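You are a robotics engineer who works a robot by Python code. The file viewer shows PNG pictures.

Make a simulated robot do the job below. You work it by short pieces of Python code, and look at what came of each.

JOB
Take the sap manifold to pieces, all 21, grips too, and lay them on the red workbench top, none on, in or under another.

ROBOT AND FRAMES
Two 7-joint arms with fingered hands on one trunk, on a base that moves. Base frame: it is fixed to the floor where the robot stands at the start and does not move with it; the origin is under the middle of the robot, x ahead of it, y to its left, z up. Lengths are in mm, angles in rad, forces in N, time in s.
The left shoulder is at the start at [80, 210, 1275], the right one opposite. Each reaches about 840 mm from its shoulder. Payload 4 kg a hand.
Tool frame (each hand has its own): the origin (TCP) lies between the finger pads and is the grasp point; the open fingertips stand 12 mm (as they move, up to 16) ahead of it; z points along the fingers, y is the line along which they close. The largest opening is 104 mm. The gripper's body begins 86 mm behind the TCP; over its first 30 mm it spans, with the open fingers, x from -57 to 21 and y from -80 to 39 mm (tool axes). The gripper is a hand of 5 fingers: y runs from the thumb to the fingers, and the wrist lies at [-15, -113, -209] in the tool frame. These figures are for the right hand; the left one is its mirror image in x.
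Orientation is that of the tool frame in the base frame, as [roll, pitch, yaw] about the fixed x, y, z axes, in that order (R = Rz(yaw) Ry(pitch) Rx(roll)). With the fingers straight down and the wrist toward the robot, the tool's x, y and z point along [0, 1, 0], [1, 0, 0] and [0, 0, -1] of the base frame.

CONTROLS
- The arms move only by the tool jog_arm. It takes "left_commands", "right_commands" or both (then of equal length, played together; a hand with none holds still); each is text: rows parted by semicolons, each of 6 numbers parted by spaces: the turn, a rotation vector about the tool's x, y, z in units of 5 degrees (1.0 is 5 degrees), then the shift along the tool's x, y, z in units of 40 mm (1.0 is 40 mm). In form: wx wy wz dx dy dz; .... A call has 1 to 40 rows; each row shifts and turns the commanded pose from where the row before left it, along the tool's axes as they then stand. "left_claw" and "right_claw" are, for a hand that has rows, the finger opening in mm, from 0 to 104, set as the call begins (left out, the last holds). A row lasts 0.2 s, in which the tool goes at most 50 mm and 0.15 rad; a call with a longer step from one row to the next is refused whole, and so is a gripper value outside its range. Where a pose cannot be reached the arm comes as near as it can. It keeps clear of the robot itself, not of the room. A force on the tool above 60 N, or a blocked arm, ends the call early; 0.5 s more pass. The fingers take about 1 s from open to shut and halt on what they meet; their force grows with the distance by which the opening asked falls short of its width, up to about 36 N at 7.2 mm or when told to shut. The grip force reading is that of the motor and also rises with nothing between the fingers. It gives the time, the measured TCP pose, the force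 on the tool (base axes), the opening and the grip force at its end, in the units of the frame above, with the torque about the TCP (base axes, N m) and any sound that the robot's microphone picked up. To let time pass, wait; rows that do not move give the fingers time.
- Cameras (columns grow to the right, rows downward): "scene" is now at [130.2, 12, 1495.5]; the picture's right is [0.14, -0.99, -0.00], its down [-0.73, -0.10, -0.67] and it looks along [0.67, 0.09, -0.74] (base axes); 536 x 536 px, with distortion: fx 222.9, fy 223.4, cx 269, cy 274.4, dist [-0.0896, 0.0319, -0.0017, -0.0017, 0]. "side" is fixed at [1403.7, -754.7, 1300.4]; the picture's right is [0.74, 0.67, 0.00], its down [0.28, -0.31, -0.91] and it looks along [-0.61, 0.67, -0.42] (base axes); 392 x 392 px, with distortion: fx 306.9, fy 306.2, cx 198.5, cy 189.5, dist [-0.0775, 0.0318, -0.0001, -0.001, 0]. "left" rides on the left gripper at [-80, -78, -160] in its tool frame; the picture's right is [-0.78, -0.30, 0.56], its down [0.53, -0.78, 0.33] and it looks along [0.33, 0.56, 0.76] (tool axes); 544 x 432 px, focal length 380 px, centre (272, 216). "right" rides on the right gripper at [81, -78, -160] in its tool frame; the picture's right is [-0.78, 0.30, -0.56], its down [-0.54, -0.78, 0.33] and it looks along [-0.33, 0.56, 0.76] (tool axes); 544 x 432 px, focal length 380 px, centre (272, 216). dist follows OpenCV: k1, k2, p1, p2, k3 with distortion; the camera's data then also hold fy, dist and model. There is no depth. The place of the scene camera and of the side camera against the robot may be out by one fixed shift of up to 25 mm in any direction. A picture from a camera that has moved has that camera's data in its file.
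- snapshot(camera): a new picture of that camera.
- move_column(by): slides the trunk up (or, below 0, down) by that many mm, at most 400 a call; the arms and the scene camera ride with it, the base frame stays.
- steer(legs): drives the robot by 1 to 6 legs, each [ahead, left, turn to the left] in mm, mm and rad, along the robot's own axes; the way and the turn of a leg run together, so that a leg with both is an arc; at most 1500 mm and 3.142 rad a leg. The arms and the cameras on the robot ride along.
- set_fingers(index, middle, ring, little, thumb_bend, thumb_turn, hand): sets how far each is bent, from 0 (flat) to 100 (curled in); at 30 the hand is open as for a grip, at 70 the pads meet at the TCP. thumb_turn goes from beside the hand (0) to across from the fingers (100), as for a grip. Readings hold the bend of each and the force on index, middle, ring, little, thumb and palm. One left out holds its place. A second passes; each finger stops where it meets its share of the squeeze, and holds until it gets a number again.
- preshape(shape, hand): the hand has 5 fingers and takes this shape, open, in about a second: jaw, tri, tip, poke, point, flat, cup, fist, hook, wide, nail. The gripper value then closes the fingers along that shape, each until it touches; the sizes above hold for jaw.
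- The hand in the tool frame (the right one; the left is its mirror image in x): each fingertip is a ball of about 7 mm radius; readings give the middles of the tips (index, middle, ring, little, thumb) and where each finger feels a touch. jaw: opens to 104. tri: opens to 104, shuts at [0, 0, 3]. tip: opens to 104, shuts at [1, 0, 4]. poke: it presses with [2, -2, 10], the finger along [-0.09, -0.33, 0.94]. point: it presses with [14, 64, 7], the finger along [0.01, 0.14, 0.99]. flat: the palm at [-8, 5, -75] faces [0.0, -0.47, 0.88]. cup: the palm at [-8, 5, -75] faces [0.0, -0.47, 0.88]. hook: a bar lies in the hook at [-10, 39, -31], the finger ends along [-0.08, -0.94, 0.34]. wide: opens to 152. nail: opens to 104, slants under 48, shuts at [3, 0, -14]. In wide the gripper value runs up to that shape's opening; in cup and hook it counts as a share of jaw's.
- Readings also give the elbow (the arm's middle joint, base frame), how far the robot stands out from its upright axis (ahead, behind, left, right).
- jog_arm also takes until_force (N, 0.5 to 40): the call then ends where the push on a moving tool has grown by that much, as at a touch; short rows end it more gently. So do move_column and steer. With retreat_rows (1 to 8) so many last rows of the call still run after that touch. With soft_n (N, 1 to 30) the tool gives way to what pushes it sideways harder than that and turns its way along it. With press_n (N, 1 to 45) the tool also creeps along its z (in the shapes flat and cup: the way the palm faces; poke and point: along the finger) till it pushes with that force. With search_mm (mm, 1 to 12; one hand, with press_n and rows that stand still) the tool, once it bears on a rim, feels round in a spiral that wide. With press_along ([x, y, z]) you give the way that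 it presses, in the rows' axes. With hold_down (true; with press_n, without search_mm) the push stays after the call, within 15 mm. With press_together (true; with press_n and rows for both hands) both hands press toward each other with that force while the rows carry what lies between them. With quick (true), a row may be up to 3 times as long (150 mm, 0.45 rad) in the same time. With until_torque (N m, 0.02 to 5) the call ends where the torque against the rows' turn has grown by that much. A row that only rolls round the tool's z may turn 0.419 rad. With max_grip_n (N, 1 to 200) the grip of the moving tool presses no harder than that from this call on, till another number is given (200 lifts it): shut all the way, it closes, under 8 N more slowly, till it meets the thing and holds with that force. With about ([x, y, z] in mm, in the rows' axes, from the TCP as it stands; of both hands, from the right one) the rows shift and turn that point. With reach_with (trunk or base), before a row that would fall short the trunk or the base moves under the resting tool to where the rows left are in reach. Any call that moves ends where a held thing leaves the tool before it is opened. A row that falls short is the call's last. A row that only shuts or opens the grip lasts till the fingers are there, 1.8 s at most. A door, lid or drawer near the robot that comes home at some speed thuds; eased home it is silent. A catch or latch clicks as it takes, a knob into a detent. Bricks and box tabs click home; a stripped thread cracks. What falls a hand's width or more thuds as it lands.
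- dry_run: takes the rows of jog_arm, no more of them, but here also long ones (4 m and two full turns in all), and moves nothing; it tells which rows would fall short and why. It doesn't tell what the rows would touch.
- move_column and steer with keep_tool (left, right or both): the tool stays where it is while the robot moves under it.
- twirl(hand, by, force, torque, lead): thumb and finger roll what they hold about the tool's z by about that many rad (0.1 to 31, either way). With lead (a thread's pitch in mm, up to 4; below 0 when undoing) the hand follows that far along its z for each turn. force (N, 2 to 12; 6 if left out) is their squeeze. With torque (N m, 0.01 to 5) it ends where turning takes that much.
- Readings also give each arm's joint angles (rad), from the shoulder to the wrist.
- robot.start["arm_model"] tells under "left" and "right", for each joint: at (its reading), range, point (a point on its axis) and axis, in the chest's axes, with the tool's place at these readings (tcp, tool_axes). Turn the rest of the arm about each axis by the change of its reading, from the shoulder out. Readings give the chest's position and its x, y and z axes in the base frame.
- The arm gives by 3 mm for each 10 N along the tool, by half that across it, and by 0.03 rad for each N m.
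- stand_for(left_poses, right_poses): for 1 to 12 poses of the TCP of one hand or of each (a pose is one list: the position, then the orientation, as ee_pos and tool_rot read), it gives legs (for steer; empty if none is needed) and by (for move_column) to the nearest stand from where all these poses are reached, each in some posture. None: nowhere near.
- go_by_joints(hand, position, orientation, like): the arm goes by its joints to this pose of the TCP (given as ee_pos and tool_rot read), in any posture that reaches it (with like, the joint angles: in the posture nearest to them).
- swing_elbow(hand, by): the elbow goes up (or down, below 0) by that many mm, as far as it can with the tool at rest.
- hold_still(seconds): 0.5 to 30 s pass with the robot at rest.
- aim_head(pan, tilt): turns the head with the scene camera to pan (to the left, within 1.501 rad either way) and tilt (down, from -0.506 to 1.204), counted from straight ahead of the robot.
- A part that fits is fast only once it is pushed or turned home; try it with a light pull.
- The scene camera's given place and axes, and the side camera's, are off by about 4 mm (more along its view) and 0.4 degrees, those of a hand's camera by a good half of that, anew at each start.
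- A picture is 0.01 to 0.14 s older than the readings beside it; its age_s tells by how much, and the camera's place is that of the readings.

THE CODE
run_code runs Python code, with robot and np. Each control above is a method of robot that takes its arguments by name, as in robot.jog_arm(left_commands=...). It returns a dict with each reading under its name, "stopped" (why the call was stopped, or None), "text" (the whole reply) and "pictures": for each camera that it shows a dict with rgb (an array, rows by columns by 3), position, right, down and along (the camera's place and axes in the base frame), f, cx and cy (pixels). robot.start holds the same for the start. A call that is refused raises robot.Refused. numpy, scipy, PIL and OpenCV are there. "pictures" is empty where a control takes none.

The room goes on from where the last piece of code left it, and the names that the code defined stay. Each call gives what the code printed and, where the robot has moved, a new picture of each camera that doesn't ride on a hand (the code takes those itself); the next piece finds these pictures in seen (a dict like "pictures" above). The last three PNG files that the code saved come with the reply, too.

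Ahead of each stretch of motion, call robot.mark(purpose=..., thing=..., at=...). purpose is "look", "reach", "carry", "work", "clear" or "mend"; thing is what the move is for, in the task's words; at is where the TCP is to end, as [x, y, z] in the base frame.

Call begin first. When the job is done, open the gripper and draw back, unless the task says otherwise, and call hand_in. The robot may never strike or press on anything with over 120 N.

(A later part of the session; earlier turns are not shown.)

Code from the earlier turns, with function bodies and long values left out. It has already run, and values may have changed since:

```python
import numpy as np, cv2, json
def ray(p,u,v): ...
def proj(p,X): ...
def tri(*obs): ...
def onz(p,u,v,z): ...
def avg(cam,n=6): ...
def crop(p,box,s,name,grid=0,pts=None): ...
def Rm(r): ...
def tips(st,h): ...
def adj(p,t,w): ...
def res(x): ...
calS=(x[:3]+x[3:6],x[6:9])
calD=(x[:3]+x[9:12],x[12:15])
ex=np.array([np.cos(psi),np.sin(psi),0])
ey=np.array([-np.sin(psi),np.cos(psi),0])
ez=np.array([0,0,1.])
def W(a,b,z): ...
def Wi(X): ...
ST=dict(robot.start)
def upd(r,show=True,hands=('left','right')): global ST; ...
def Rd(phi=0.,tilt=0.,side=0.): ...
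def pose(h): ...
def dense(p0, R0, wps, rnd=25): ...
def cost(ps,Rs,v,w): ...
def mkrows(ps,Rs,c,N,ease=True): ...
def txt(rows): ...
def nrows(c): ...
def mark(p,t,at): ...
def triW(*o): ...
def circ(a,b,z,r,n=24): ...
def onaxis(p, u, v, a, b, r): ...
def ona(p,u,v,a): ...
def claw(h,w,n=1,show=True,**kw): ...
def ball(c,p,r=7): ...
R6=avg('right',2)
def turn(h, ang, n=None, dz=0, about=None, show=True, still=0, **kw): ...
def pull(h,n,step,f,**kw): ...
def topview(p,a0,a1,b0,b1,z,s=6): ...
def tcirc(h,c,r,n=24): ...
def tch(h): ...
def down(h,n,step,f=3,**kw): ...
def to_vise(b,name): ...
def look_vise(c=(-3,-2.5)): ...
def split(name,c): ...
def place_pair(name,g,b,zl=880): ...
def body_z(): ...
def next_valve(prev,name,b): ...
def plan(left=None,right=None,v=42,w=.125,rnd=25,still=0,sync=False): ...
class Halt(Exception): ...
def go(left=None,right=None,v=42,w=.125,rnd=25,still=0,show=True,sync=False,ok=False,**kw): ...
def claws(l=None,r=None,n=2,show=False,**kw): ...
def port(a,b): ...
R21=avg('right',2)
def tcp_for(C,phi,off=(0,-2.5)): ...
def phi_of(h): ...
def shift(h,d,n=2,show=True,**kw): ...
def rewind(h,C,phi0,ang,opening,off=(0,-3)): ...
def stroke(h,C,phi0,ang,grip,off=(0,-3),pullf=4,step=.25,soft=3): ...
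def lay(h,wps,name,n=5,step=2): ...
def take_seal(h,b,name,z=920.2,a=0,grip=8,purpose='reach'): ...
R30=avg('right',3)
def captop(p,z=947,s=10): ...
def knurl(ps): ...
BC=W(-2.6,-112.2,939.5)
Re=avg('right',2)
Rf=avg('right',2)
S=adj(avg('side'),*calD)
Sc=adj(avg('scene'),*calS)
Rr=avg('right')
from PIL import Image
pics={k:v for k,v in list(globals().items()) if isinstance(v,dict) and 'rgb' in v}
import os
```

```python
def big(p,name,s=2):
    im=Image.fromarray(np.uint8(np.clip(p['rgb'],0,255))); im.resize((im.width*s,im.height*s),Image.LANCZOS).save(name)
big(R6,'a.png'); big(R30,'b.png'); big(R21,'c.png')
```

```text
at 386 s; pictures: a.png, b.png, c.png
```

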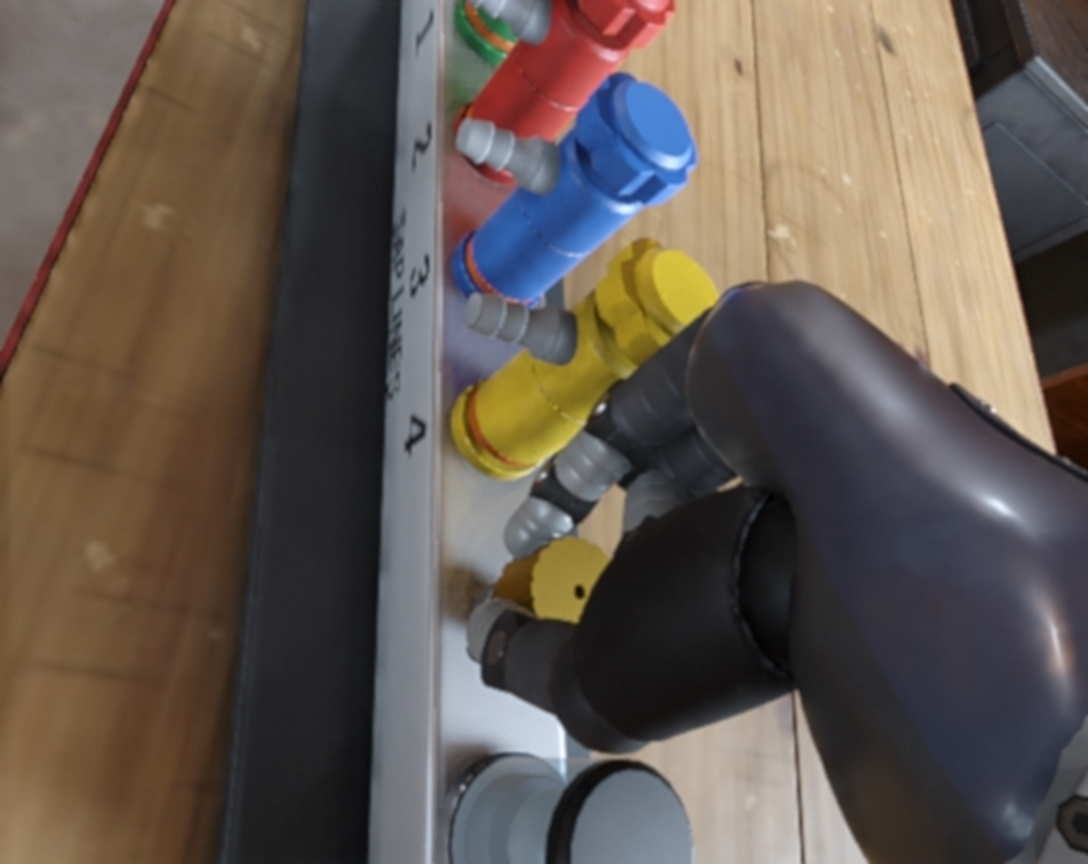

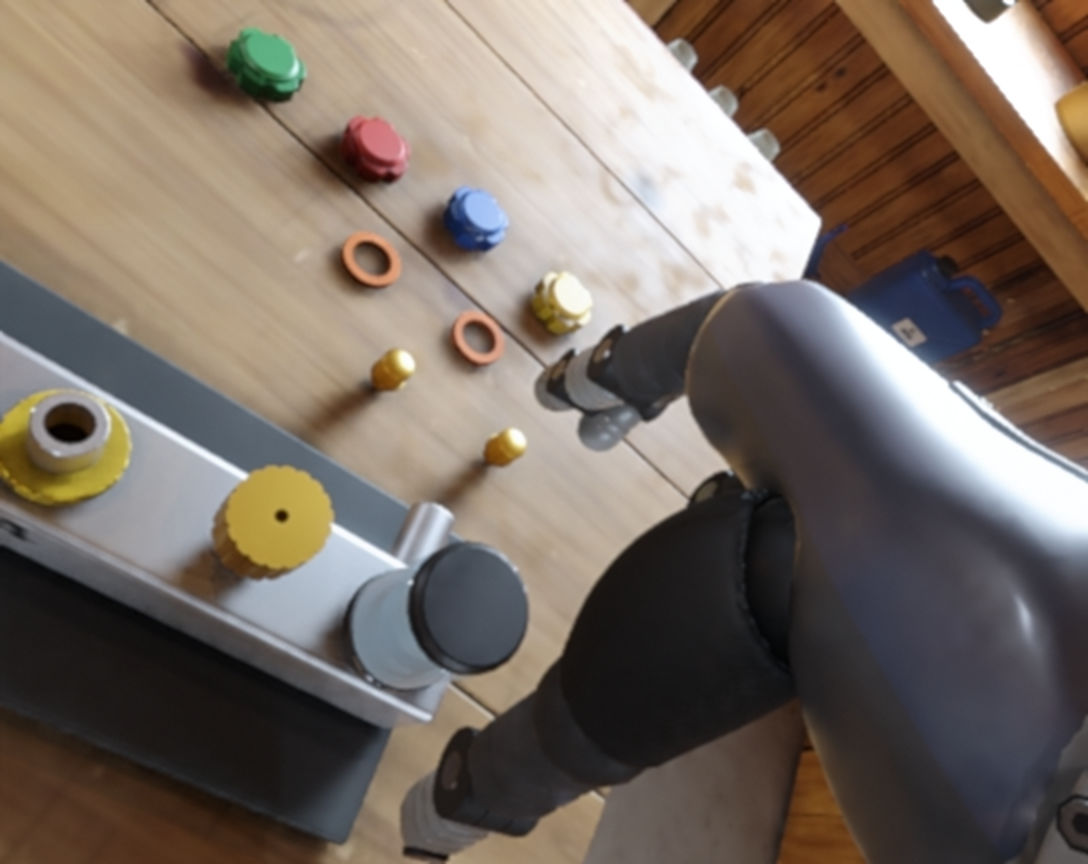

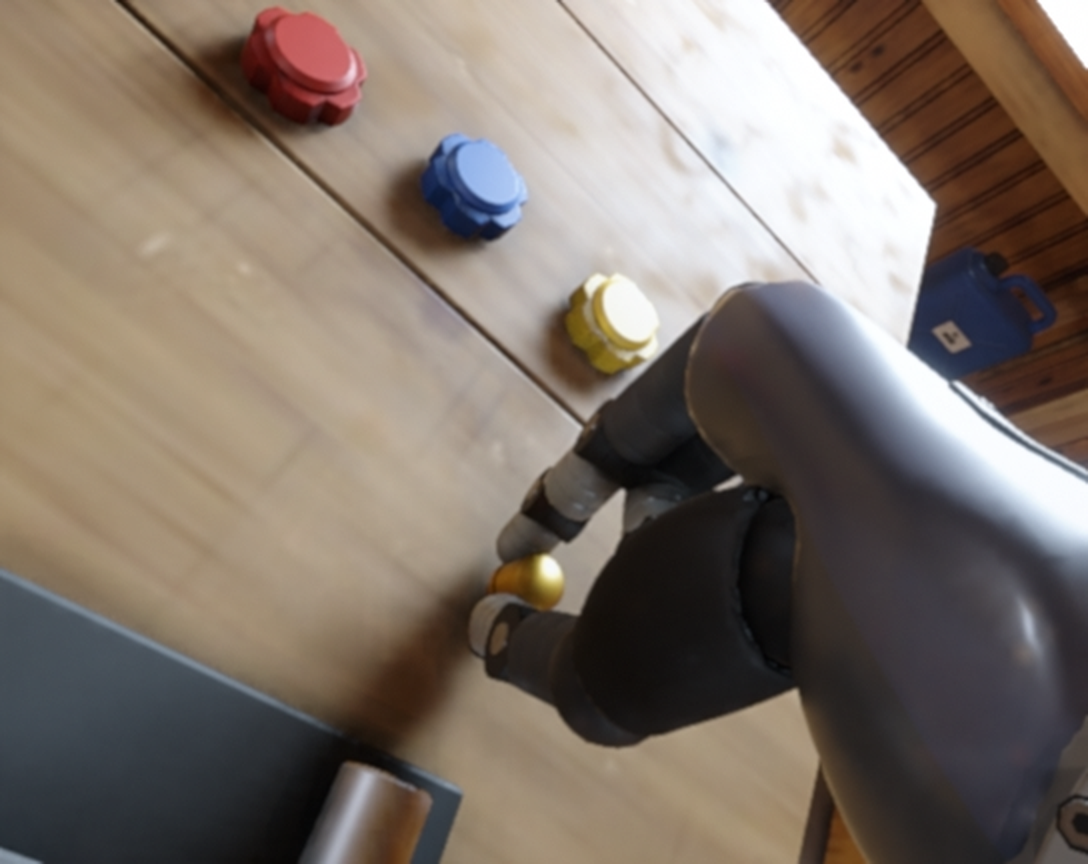

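```python
from scipy.spatial.transform import Rotation as Rot
def Rt(phi,s): return Rd(phi)@Rot.from_rotvec([0,s,0]).as_matrix()
print(type(Rd(0)))
x=plan(right=[(W(0.5,-109.4,960),Rd(1.17))]); print(type(x), x if not isinstance(x,dict) else {k:str(v)[:200] for k,v in x.items()})
am=robot.start['arm_model']['right']
print(am if not isinstance(am,dict) else {k:(v if k!='joints' else [(j.get('range')) for j in v]) for k,v in am.items()})
```

```text
<class 'numpy.ndarray'>
<class 'dict'> {'right_commands': '0.1328 0.0114 0.0024 0.0008 0.0072 -0.5575'}
{'at': [0.87371, 0.99152, -0.41434, 1.83783, 0.73409, -2.008, 0.05341], 'range': [[-1.8675, 1.8675], [-1.15192, 2.16421], [-2.56563, 2.56563], [0.03491, 2.56563], [-2.86234, 2.86234], [-2.00713, 2.00713], [-3.00197, 3.00197]], 'point': [[76.1, -208.6, 70.5], [76.3, -208.7, 0.5], [124.8, -266.5, -48.5], [225.4, -398.8, -178.4], [256.2, -381.1, -87.0], [350.8, -371.1, 93.5], [393.2, -371.1, 37.8]], 'axis': [[0.0029, -0.001, -1.0], [-0.7667, -0.6421, -0.0016], [0.5389, -0.6422, -0.5452], [-0.5613, -0.7563, 0.3361], [0.4636, 0.049, 0.8847], [0.0426, -0.9985, 0.033], [0.6055, -0.0004, -0.7958]], 'slides': [False, False, False, False, False, False, False], 'tcp': [465.2, -356.2, -115.2], 'tool_axes': [[-0.0002, 1.0, -0.0007], [1.0, 0.0002, 0.0046], [0.0046, -0.0007, -1.0]]}
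at 386 s; pictures: none, as the robot has not moved
```

```python
C=W(-2.5,-112.3,936)
def seq(phi0,phi1,s):
    R0_=Rt(phi0,s)
    w=[(W(0.5,-109.4,975),Rd(1.17)),(C-50*R0_[:,2]+10*ez,R0_),(C,R0_)]
    for ph in np.linspace(phi0,phi1,4)[1:]: w.append((C,Rt(ph,s)))
    return w
for nm,(p0,p1,s) in dict(A=(1.2,1.9,-0.95),A2=(0.8,1.5,-0.95),B=(-0.7,0.0,0.95),B2=(-0.3,0.4,0.9)).items():
    rows=plan(right=seq(p0,p1,s),v=48,w=0.145)
    n=len(rows['right_commands'].split(';'))
    try:
        r=robot.dry_run(**rows); print(nm,n,r['text'][:600])
    except Exception as e: print(nm,n,e)
```

```text
A 15 every row is in reach
right fingertips at the last pose, as now bent (base frame): [[738.0, -300.0, 924.0], [745.0, -300.0, 937.0], [720.0, -338.0, 988.0], [722.0, -336.0, 1001.0], [753.0, -328.0, 918.0]]
A2 15 every row is in reach
right fingertips at the last pose, as now bent (base frame): [[742.0, -298.0, 924.0], [749.0, -301.0, 937.0], [710.0, -326.0, 988.0], [714.0, -325.0, 1000.0], [745.0, -330.0, 918.0]]
B 22 every row is in reach
right fingertips at the last pose, as now bent (base frame): [[754.0, -300.0, 930.0], [753.0, -312.0, 921.0], [767.0, -374.0, 947.0], [770.0, -384.0, 940.0], [724.0, -309.0, 939.0]]
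B2 20 every row is in reach
right fingertips at the last pose, as now bent (base frame): [[749.0, -298.0, 930.0], [754.0, -309.0, 921.0], [790.0, -359.0, 950.0], [797.0, -368.0, 944.0], [725.0, -317.0, 938.0]]
at 386 s; pictures: scene, side
```

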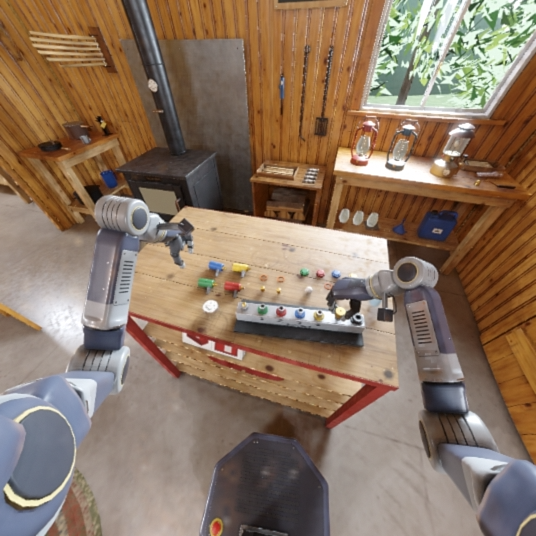

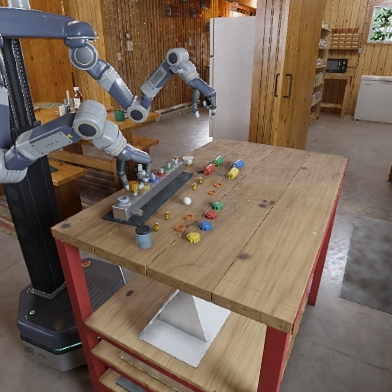

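```python
s_=-0.95
def tcpT(C,phi,s,fwd=3.5,yo=-1.5):
    R_=Rt(phi,s); f=R_[:,2].copy(); f[2]=0; f/=np.linalg.norm(f)
    return C-fwd*f-yo*R_[:,1]
C=W(-2.5,-112.3,936.5)
mark('reach','relief cap',tcpT(C,1.3,s_))
claw('right',46,2)
print(np.round(Wi(pose('right')[0]),1), phi_of('right'))
go(right=[(tcpT(C,1.3,s_),Rt(1.3,s_))],w=0.12,still=1,until_force=6)
print(np.round(Wi(pose('right')[0]),1)); tch('right')
Rg=avg('right'); big(Rg,'a.png')
D=adj(avg('side'),*calD); crop(D,(90,140,190,240),9,'b.png')
```

```text
t 387.9 stopped: None
  right W [   0.5 -109.4  938.2] rot [3.13, -0.001, 3.122] F [-0.8, 0.4, 0.8] M [0.0, -0.01, 0.0] open 46.0 grip 0.1 ff [0.0, 0.0, 0.0, 0.1, 0.0, 0.0]
  >> right joints allow a turn about the tool's z of: [2.269, -2.443]
[   0.5 -109.4  938.2] 1.1701920800341075
t 390.6 stopped: None
  right W [  -8.7 -108.3  929.3] rot [-3.127, 0.943, -3.01] F [-0.7, -2.5, 0.3] M [0.02, -0.01, 0.1] open 46.3 grip 0.1 ff [2.9, 0.1, 0.0, 0.0, 0.1, 0.0]
  >> right joints allow a turn about the tool's z of: [0.524, -4.014]
[  -8.7 -108.3  929.3]
  tips [[8.6, 30.1, 4.8], [-8.7, 30.5, 4.2], [0.1, -31.9, 2.9]] touch [[9.1, 45.8, -8.9], None, None, None, None]
at 391 s; pictures: scene, side, a.png, b.png
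```

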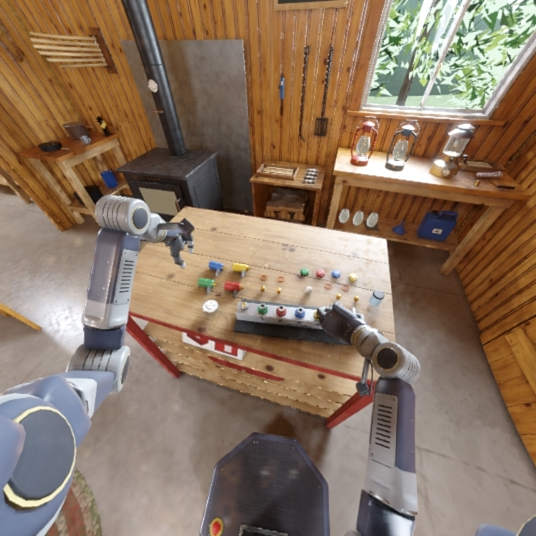

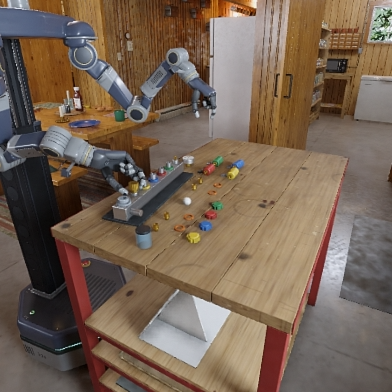

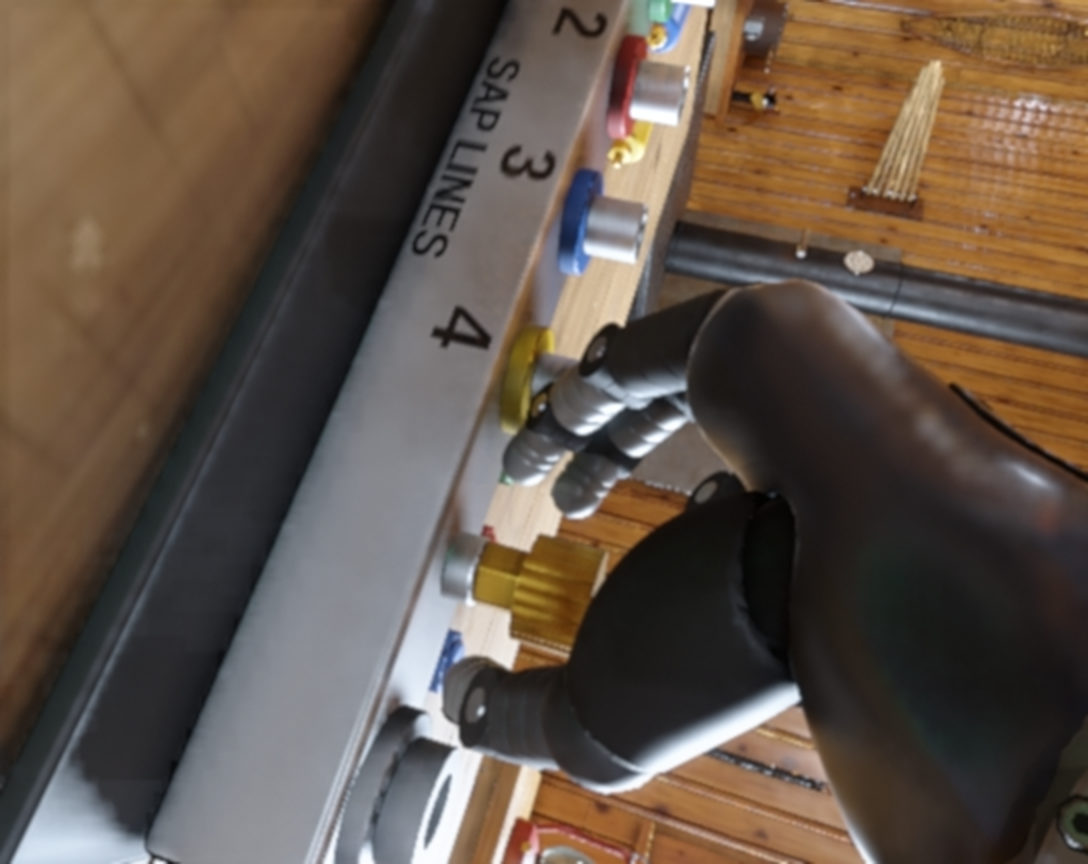

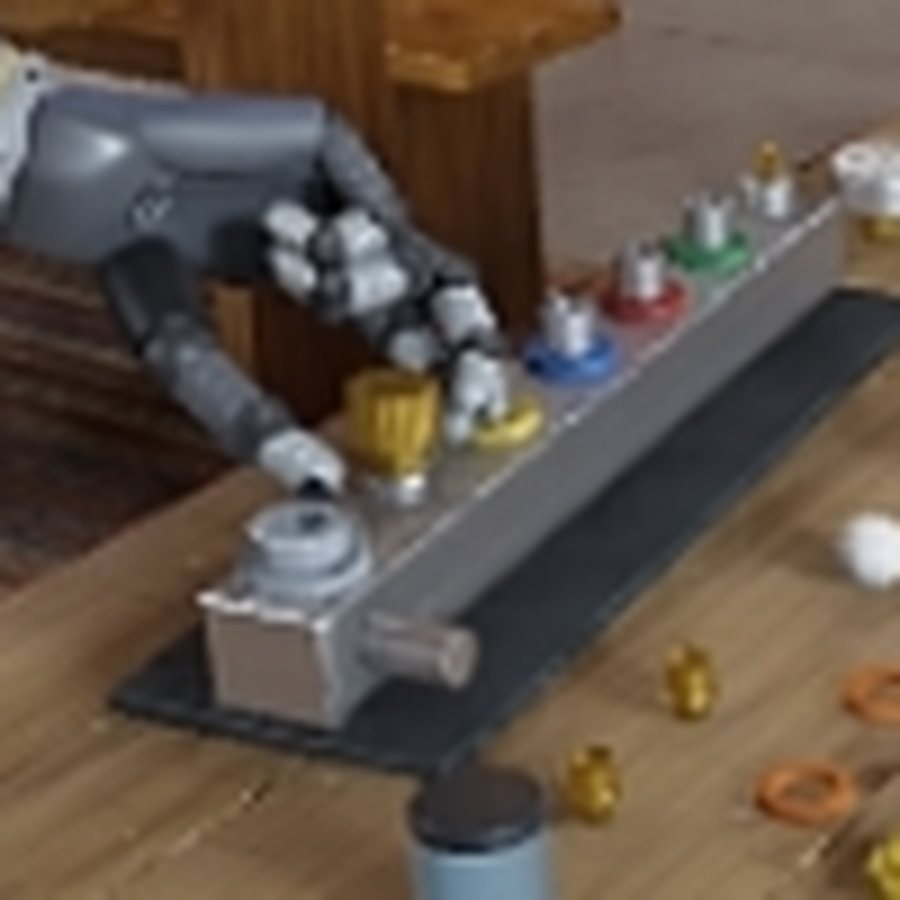

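```python
print(ST['text'])
pts=[]
for z,r_ in ((910,8),(917,8),(926,14),(947,14)): pts+=list(circ(-2.5,-112.3,z,r_))
crop(Rg,(200,230,330,350),8,'a.png',pts=pts)
crop(Rg,(200,230,330,350),8,'b.png')
```

```text
time_s: 390.6
left_ee_pos: [632.3, 123.3, 1055.3]
left_tool_rot: [3.14, -0.002, 1.95]
left_contact_force: [-0.2, 0.1, -0.1]
left_moment: [0.03, -0.01, -0.01]
left_opening: 43.4
left_grip_force: 0.1
left_shape: tip
left_bend: [52.0, 93.0, 95.0, 97.0, 52.0, 100.0]
left_finger forces: [0.0, 0.0, 0.0, 0.0, 0.1, 0.0]
left_fingertips: [[-0.1, 28.8, 4.5], [8.9, -3.8, -47.0], [25.0, -6.9, -55.1], [36.3, -8.1, -61.9], [0.5, -29.1, 3.3]]
left_joint angles: [0.712, 0.791, -0.597, 1.689, 0.482, -1.656, 0.099]
left_elbow: [312.3, 54.0, 1054.8]
right_ee_pos: [741.2, -308.8, 929.3]
right_tool_rot: [-3.127, 0.943, -3.01]
right_contact_force: [-0.7, -2.5, 0.3]
right_moment: [0.02, -0.01, 0.1]
right_opening: 46.3
right_grip_force: 0.1
right_shape: tri
right_bend: [52.0, 52.0, 95.0, 96.0, 52.0, 100.0]
right_finger forces: [2.9, 0.1, 0.0, 0.0, 0.1, 0.0]
right_fingertips: [[8.6, 30.1, 4.8], [-8.7, 30.5, 4.2], [-24.8, -6.5, -55.9], [-36.7, -7.9, -62.5], [0.1, -31.9, 2.9]]
right_touch: [[9.1, 45.8, -8.9], -, -, -, -]
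right_joint angles: [0.862, -0.194, -0.73, 1.932, 0.593, -0.953, -1.993]
right_elbow: [311.7, -497.6, 980.3]
right joints allow a turn about the tool's z of: [0.524, -4.014]
trunk travel left (down, up): [-650.0, 190.0]
robot x, y, heading: [227.4, -353.8, 0.381]
stands out: [601.0, 270.0, 414.0, 301.0]
chest position: [230.8, -353.2, 1274.2]
chest axes: [[0.93, 0.3676, -0.0016], [-0.3676, 0.93, -0.0003], [0.0014, 0.0008, 1.0]]
head pan, tilt: [0.14, 0.831]
at 391 s; pictures: a.png, b.png
```

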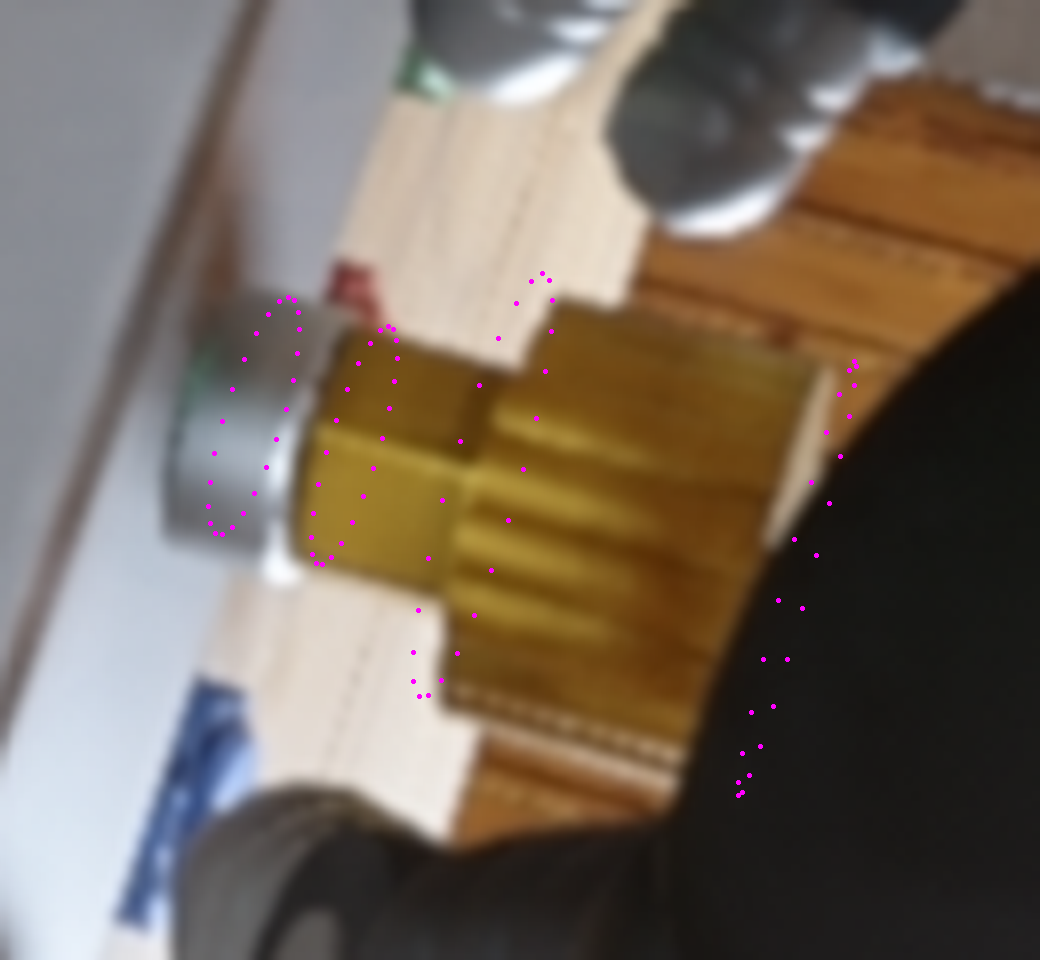

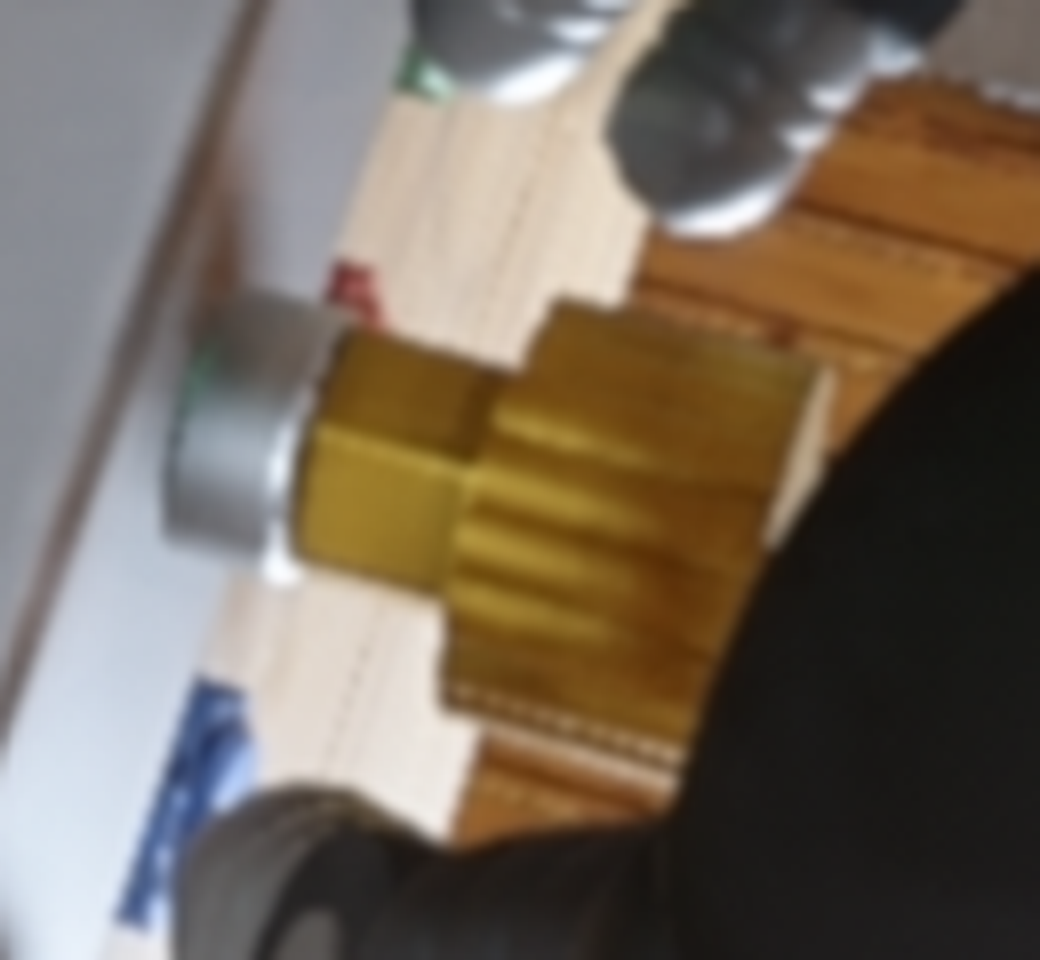

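```python
C=W(-2.5,-113.0,936.5)
mark('reach','relief cap',tcpT(C,1.3,s_))
go(right=[(tcpT(C,1.3,s_),Rt(1.3,s_))],still=1,ok=True)
print(np.round(Wi(pose('right')[0]),1), 'target', np.round(Wi(tcpT(C,1.3,s_)),1)); tch('right')
err=np.linalg.norm(pose('right')[0]-tcpT(C,1.3,s_))
if err<2.5:
    claw('right',0,2,max_grip_n=30); tch('right')
Rh=avg('right'); big(Rh,'a.png')
```

```text
t 391.4 stopped: None
  right W [  -5.8 -109.8  936.2] rot [-3.141, 0.948, -3.027] F [-0.1, -2.2, 0.0] M [0.02, 0.01, 0.05] open 46.3 grip 0.0 ff [2.0, 0.0, 0.0, 0.0, 0.0, 0.0]
  >> right joints allow a turn about the tool's z of: [0.698, -4.014]
[  -5.8 -109.8  936.2] target [  -5.5 -110.6  936.5]
  tips [[8.3, 30.5, 3.3], [-8.7, 30.5, 4.2], [0.1, -31.9, 2.9]] touch [[10.7, 44.5, -8.0], None, None, None, None]
t 393.1 stopped: None
  right W [  -6.9 -112.3  933.9] rot [-3.138, 0.945, -3.025] F [-2.8, -3.7, -0.4] M [-0.22, -0.07, 0.03] open 15.9 grip 30.1 ff [12.0, 16.0, 0.0, 0.1, 29.1, 0.0]
  >> right joints allow a turn about the tool's z of: [0.698, -4.014]
  tips [[8.7, 12.4, 2.7], [-10.5, 16.6, 3.0], [-0.9, -17.0, 2.7]] touch [[5.9, 10.0, 1.1], [-11.4, 12.5, 3.8], None, None, [-0.8, -13.4, 2.7]]
at 393 s; pictures: scene, side, a.png
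```

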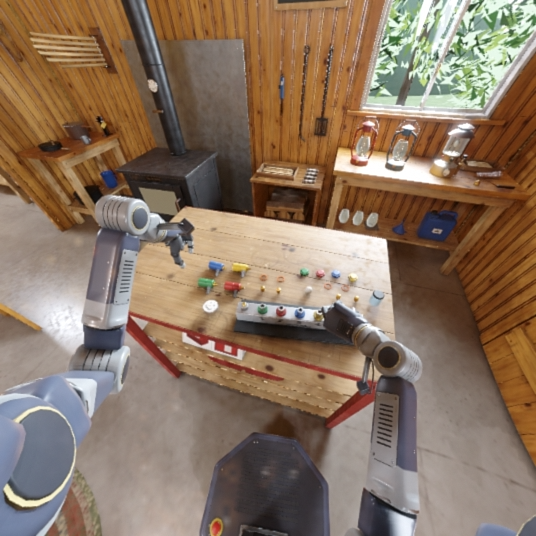

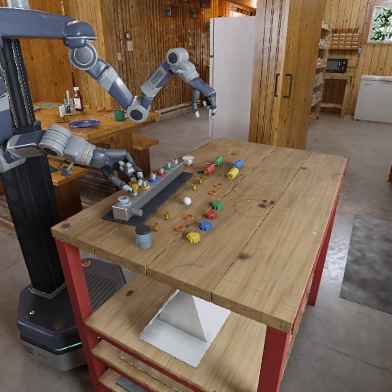

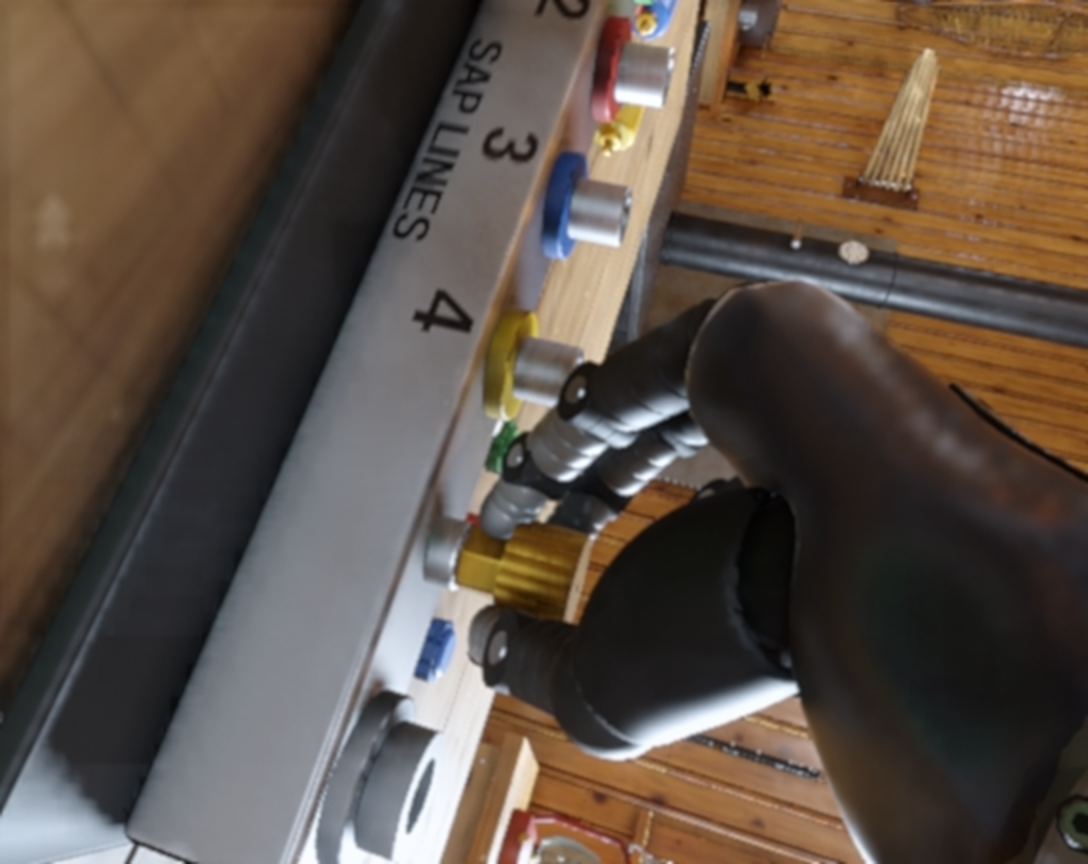

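```python
def vturn(h,ang,n,C,dz=0,still=0,**kw):
    p,R_=pose(h)
    w=R_.T@ez*ang/n/np.radians(5); d=R_.T@ez*dz/n/40
    rows=[' '.join('%.4f'%v for v in list(w)+list(d))]*n+['0 0 0 0 0 0']*still
    r=robot.jog_arm(**{h+'_commands':'; '.join(rows)},about=[float(v) for v in R_.T@(C-p)],**kw)
    upd(r)
    print('t',r['time_s'],'stopped',r['stopped'],'W',np.round(Wi(pose(h)[0]),1),'yaw',r[h+'_tool_rot'],'F',r[h+'_contact_force'],'M',r[h+'_moment'],'ff',r[h+'_finger forces'] if h+'_finger forces' in r else None, r.get('sound'))
    tch(h); return r
mark('work','relief cap',tcpT(C,1.7,s_))
r=vturn('right',0.4,8,C,until_torque=0.7)
print(r['text'][-500:])
Ri=avg('right'); big(Ri,'a.png'); crop(Ri,(200,230,330,350),8,'b.png')
```

```text
t 395.2 stopped: None
  left W [  51.   332.8 1055.4] rot [3.14, -0.004, 1.95] F [-0.3, -0.3, -0.9] M [0.01, 0.01, 0.02] open 43.4 grip 0.1 ff [0.0, 0.0, 0.0, 0.0, 0.0, 0.0]
  right W [  -6.8 -114.3  934.6] rot [-3.121, 0.943, -2.628] F [-3.0, -4.7, -0.1] M [-0.25, -0.16, -0.23] open 14.5 grip 29.9 ff [20.3, 20.9, 0.0, 0.0, 33.8, 0.0]
  >> right joints allow a turn about the tool's z of: [2.793, -3.84]
t 395.2 stopped None W [  -6.8 -114.3  934.6] yaw [-3.121, 0.943, -2.628] F [-3.0, -4.7, -0.1] M [-0.25, -0.16, -0.23] ff [20.3, 20.9, 0.0, 0.0, 33.8, 0.0] None
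  tips [[7.3, 13.9, 3.3], [-7.5, 17.7, 5.0], [0.7, -15.9, 2.1]] touch [[5.0, 12.4, 0.6], [-7.8, 14.2, 4.2], None, None, [0.5, -12.9, 3.0]]
14.2, 4.2], -, -, [0.5, -12.9, 3.0]]
right_joint angles: [0.883, 0.052, -0.644, 1.792, 0.981, -1.306, -2.271]
right_elbow: [374.5, -531.0, 975.0]
right joints allow a turn about the tool's z of: [2.793, -3.84]
trunk travel left (down, up): [-650.0, 190.0]
robot x, y, heading: [227.4, -353.8, 0.381]
stands out: [601.0, 270.0, 413.0, 342.0]
chest position: [231.6, -355.3, 1274.6]
chest axes: [[0.9299, 0.3677, -0.0019], [-0.3677, 0.9299, 0.0002], [0.0019, 0.0005, 1.0]]
head pan, tilt: [0.14, 0.831]
at 395 s; pictures: scene, side, a.png, b.png
```

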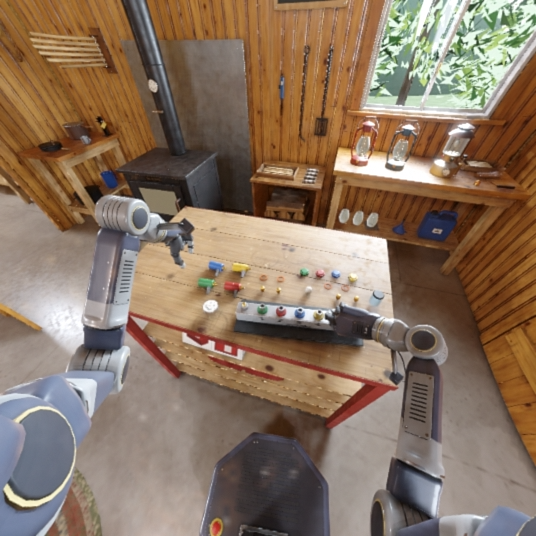

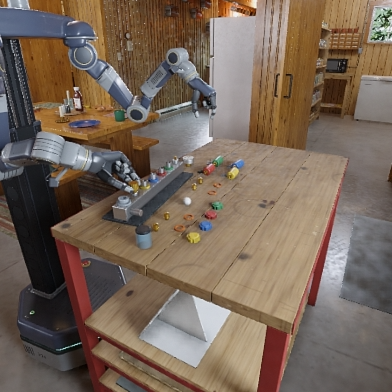

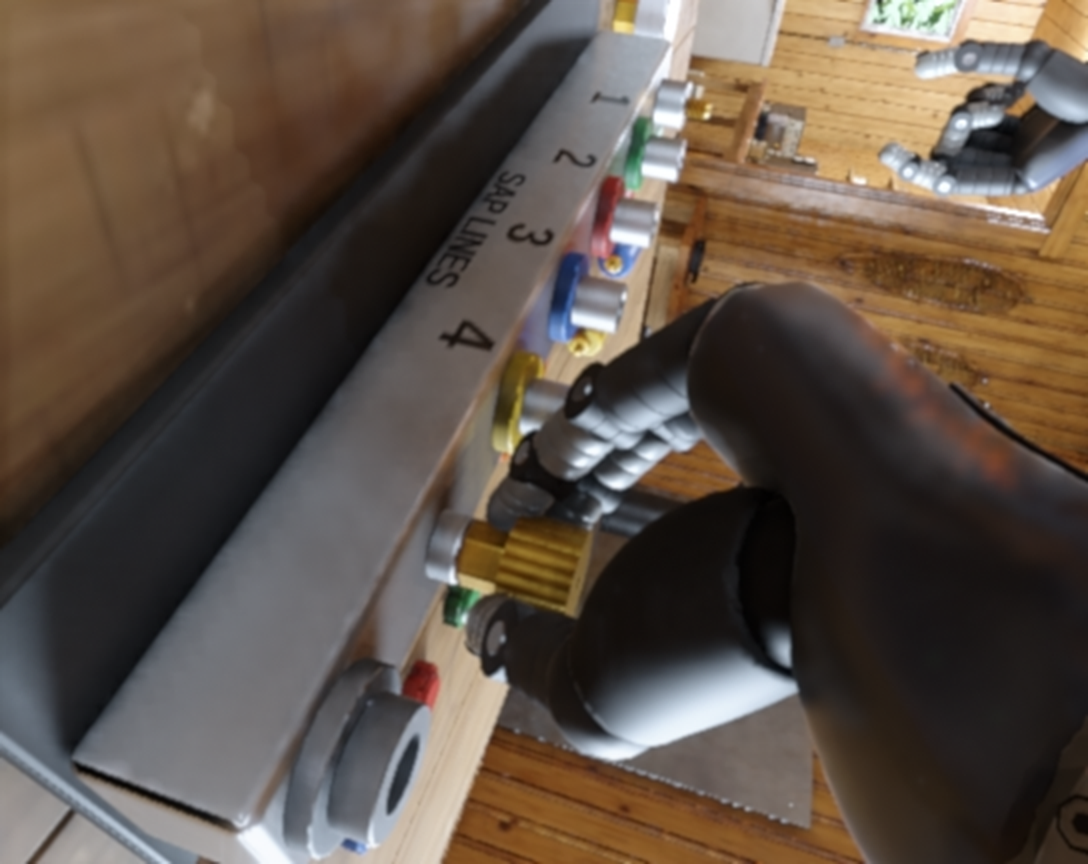

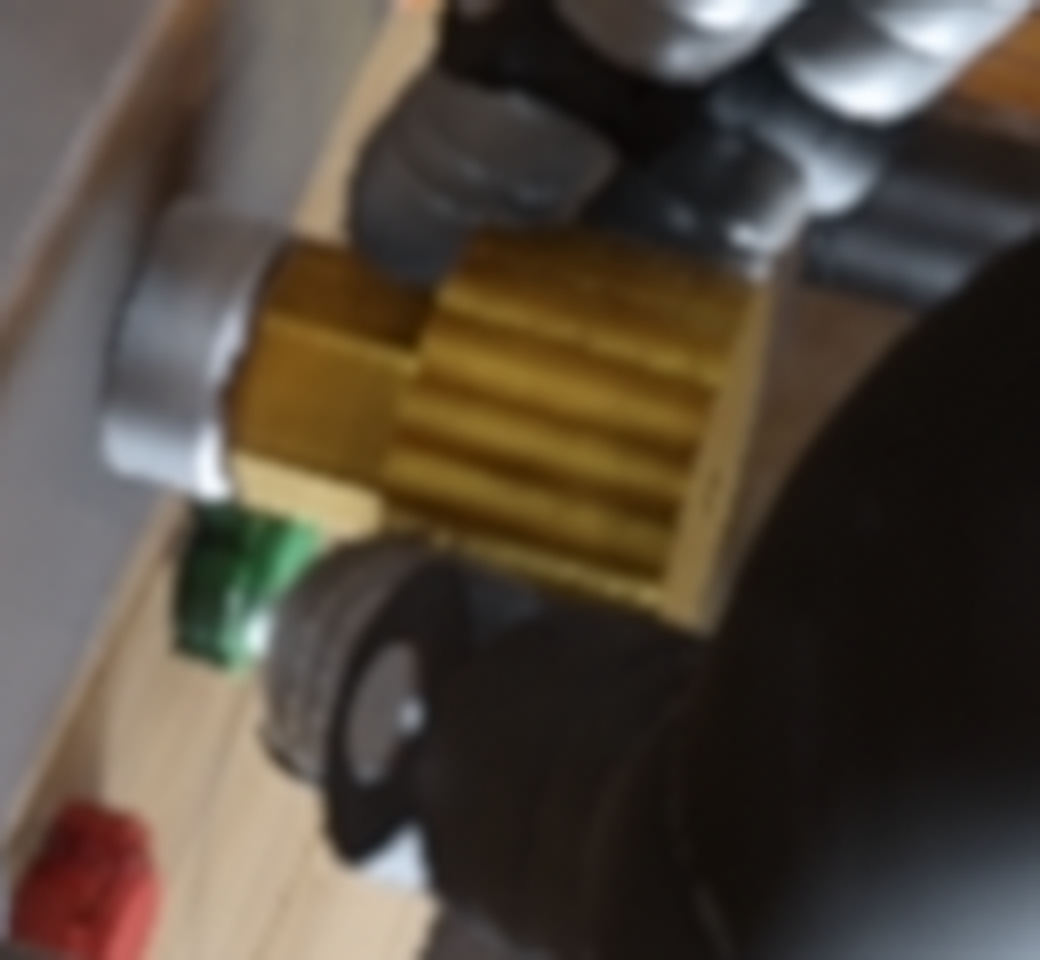

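```python
from scipy.ndimage import map_coordinates
def proj1(p,X):
    d=np.atleast_2d(X)-np.array(p['position']); z=d@np.array(p['along'])
    return np.c_[p['cx']+p['f']*(d@np.array(p['right']))/z, p['cy']+p['f']*(d@np.array(p['down']))/z]
def rect(p,c=(-2.5,-113),zs=(904,956),hw=20,k=10):
    cam=np.array(p['position']); Cc=W(c[0],c[1],920); v=Cc-cam; v[2]=0; v/=np.linalg.norm(v); rt=np.cross(v,ez)
    U,Z=np.meshgrid(np.arange(-hw,hw,1/k),np.arange(zs[1],zs[0],-1/k))
    X=Cc[None]+U.reshape(-1,1)*rt+(Z.reshape(-1,1)-920)*ez
    uv=proj1(p,X)
    im=np.stack([map_coordinates(p['rgb'][...,i].astype(float),[uv[:,1],uv[:,0]],order=3).reshape(U.shape) for i in range(3)],-1)
    az=np.degrees(np.arctan2(v@ey,v@ex))
    return np.clip(im,0,255).astype(np.uint8),az
def rects(ps,name='a.png',**kw):
    ims=[]
    for n,p in ps.items():
        im,az=rect(p,**kw); print(n,'view az',round(az,1)); ims.append(im)
    Image.fromarray(np.concatenate(ims,1)).save(name)
rects(dict(g=Rg,h=Rh,i=Ri))
```

```text
g view az 7.9
h view az 8.2
i view az 30.7
at 395 s; pictures: a.png
```

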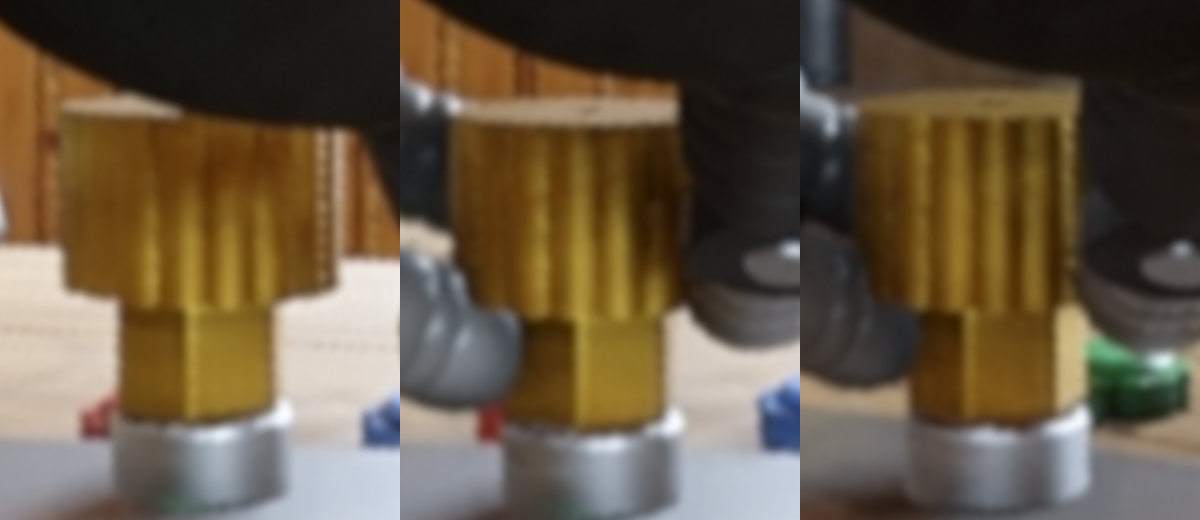

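```python
mark('work','relief cap',tcpT(C,2.15,s_))
r=vturn('right',0.45,6,C,until_torque=0.5)
Rj=avg('right'); big(Rj,'b.png'); rects(dict(h=Rh,i=Ri,j=Rj))
```

```text
t 396.9 stopped: None
  left W [  51.1  334.5 1054.7] rot [3.14, -0.004, 1.95] F [0.9, 0.1, -0.7] M [-0.02, -0.01, -0.01] open 43.4 grip 0.1 ff [0.1, 0.0, 0.0, 0.0, 0.1, 0.0]
  right W [  -4.9 -115.7  933.7] rot [-3.125, 0.947, -2.166] F [-3.5, -3.1, -0.5] M [-0.09, -0.03, 0.0] open 15.1 grip 29.7 ff [12.7, 19.5, 0.0, 0.1, 29.1, 0.0]
  >> right joints allow a turn about the tool's z of: [3.316, -3.491]
t 396.9 stopped None W [  -4.9 -115.7  933.7] yaw [-3.125, 0.947, -2.166] F [-3.5, -3.1, -0.5] M [-0.09, -0.03, 0.0] ff [12.7, 19.5, 0.0, 0.1, 29.1, 0.0] None
  tips [[7.6, 11.5, 3.0], [-10.3, 16.8, 3.4], [-0.9, -15.8, 1.6]] touch [[5.8, 10.3, 0.9], [-9.2, 12.5, 4.0], None, None, [-2.1, -11.8, 2.7]]
h view az 8.2
i view az 30.7
j view az 56.7
at 397 s; pictures: scene, side, b.png, a.png
```

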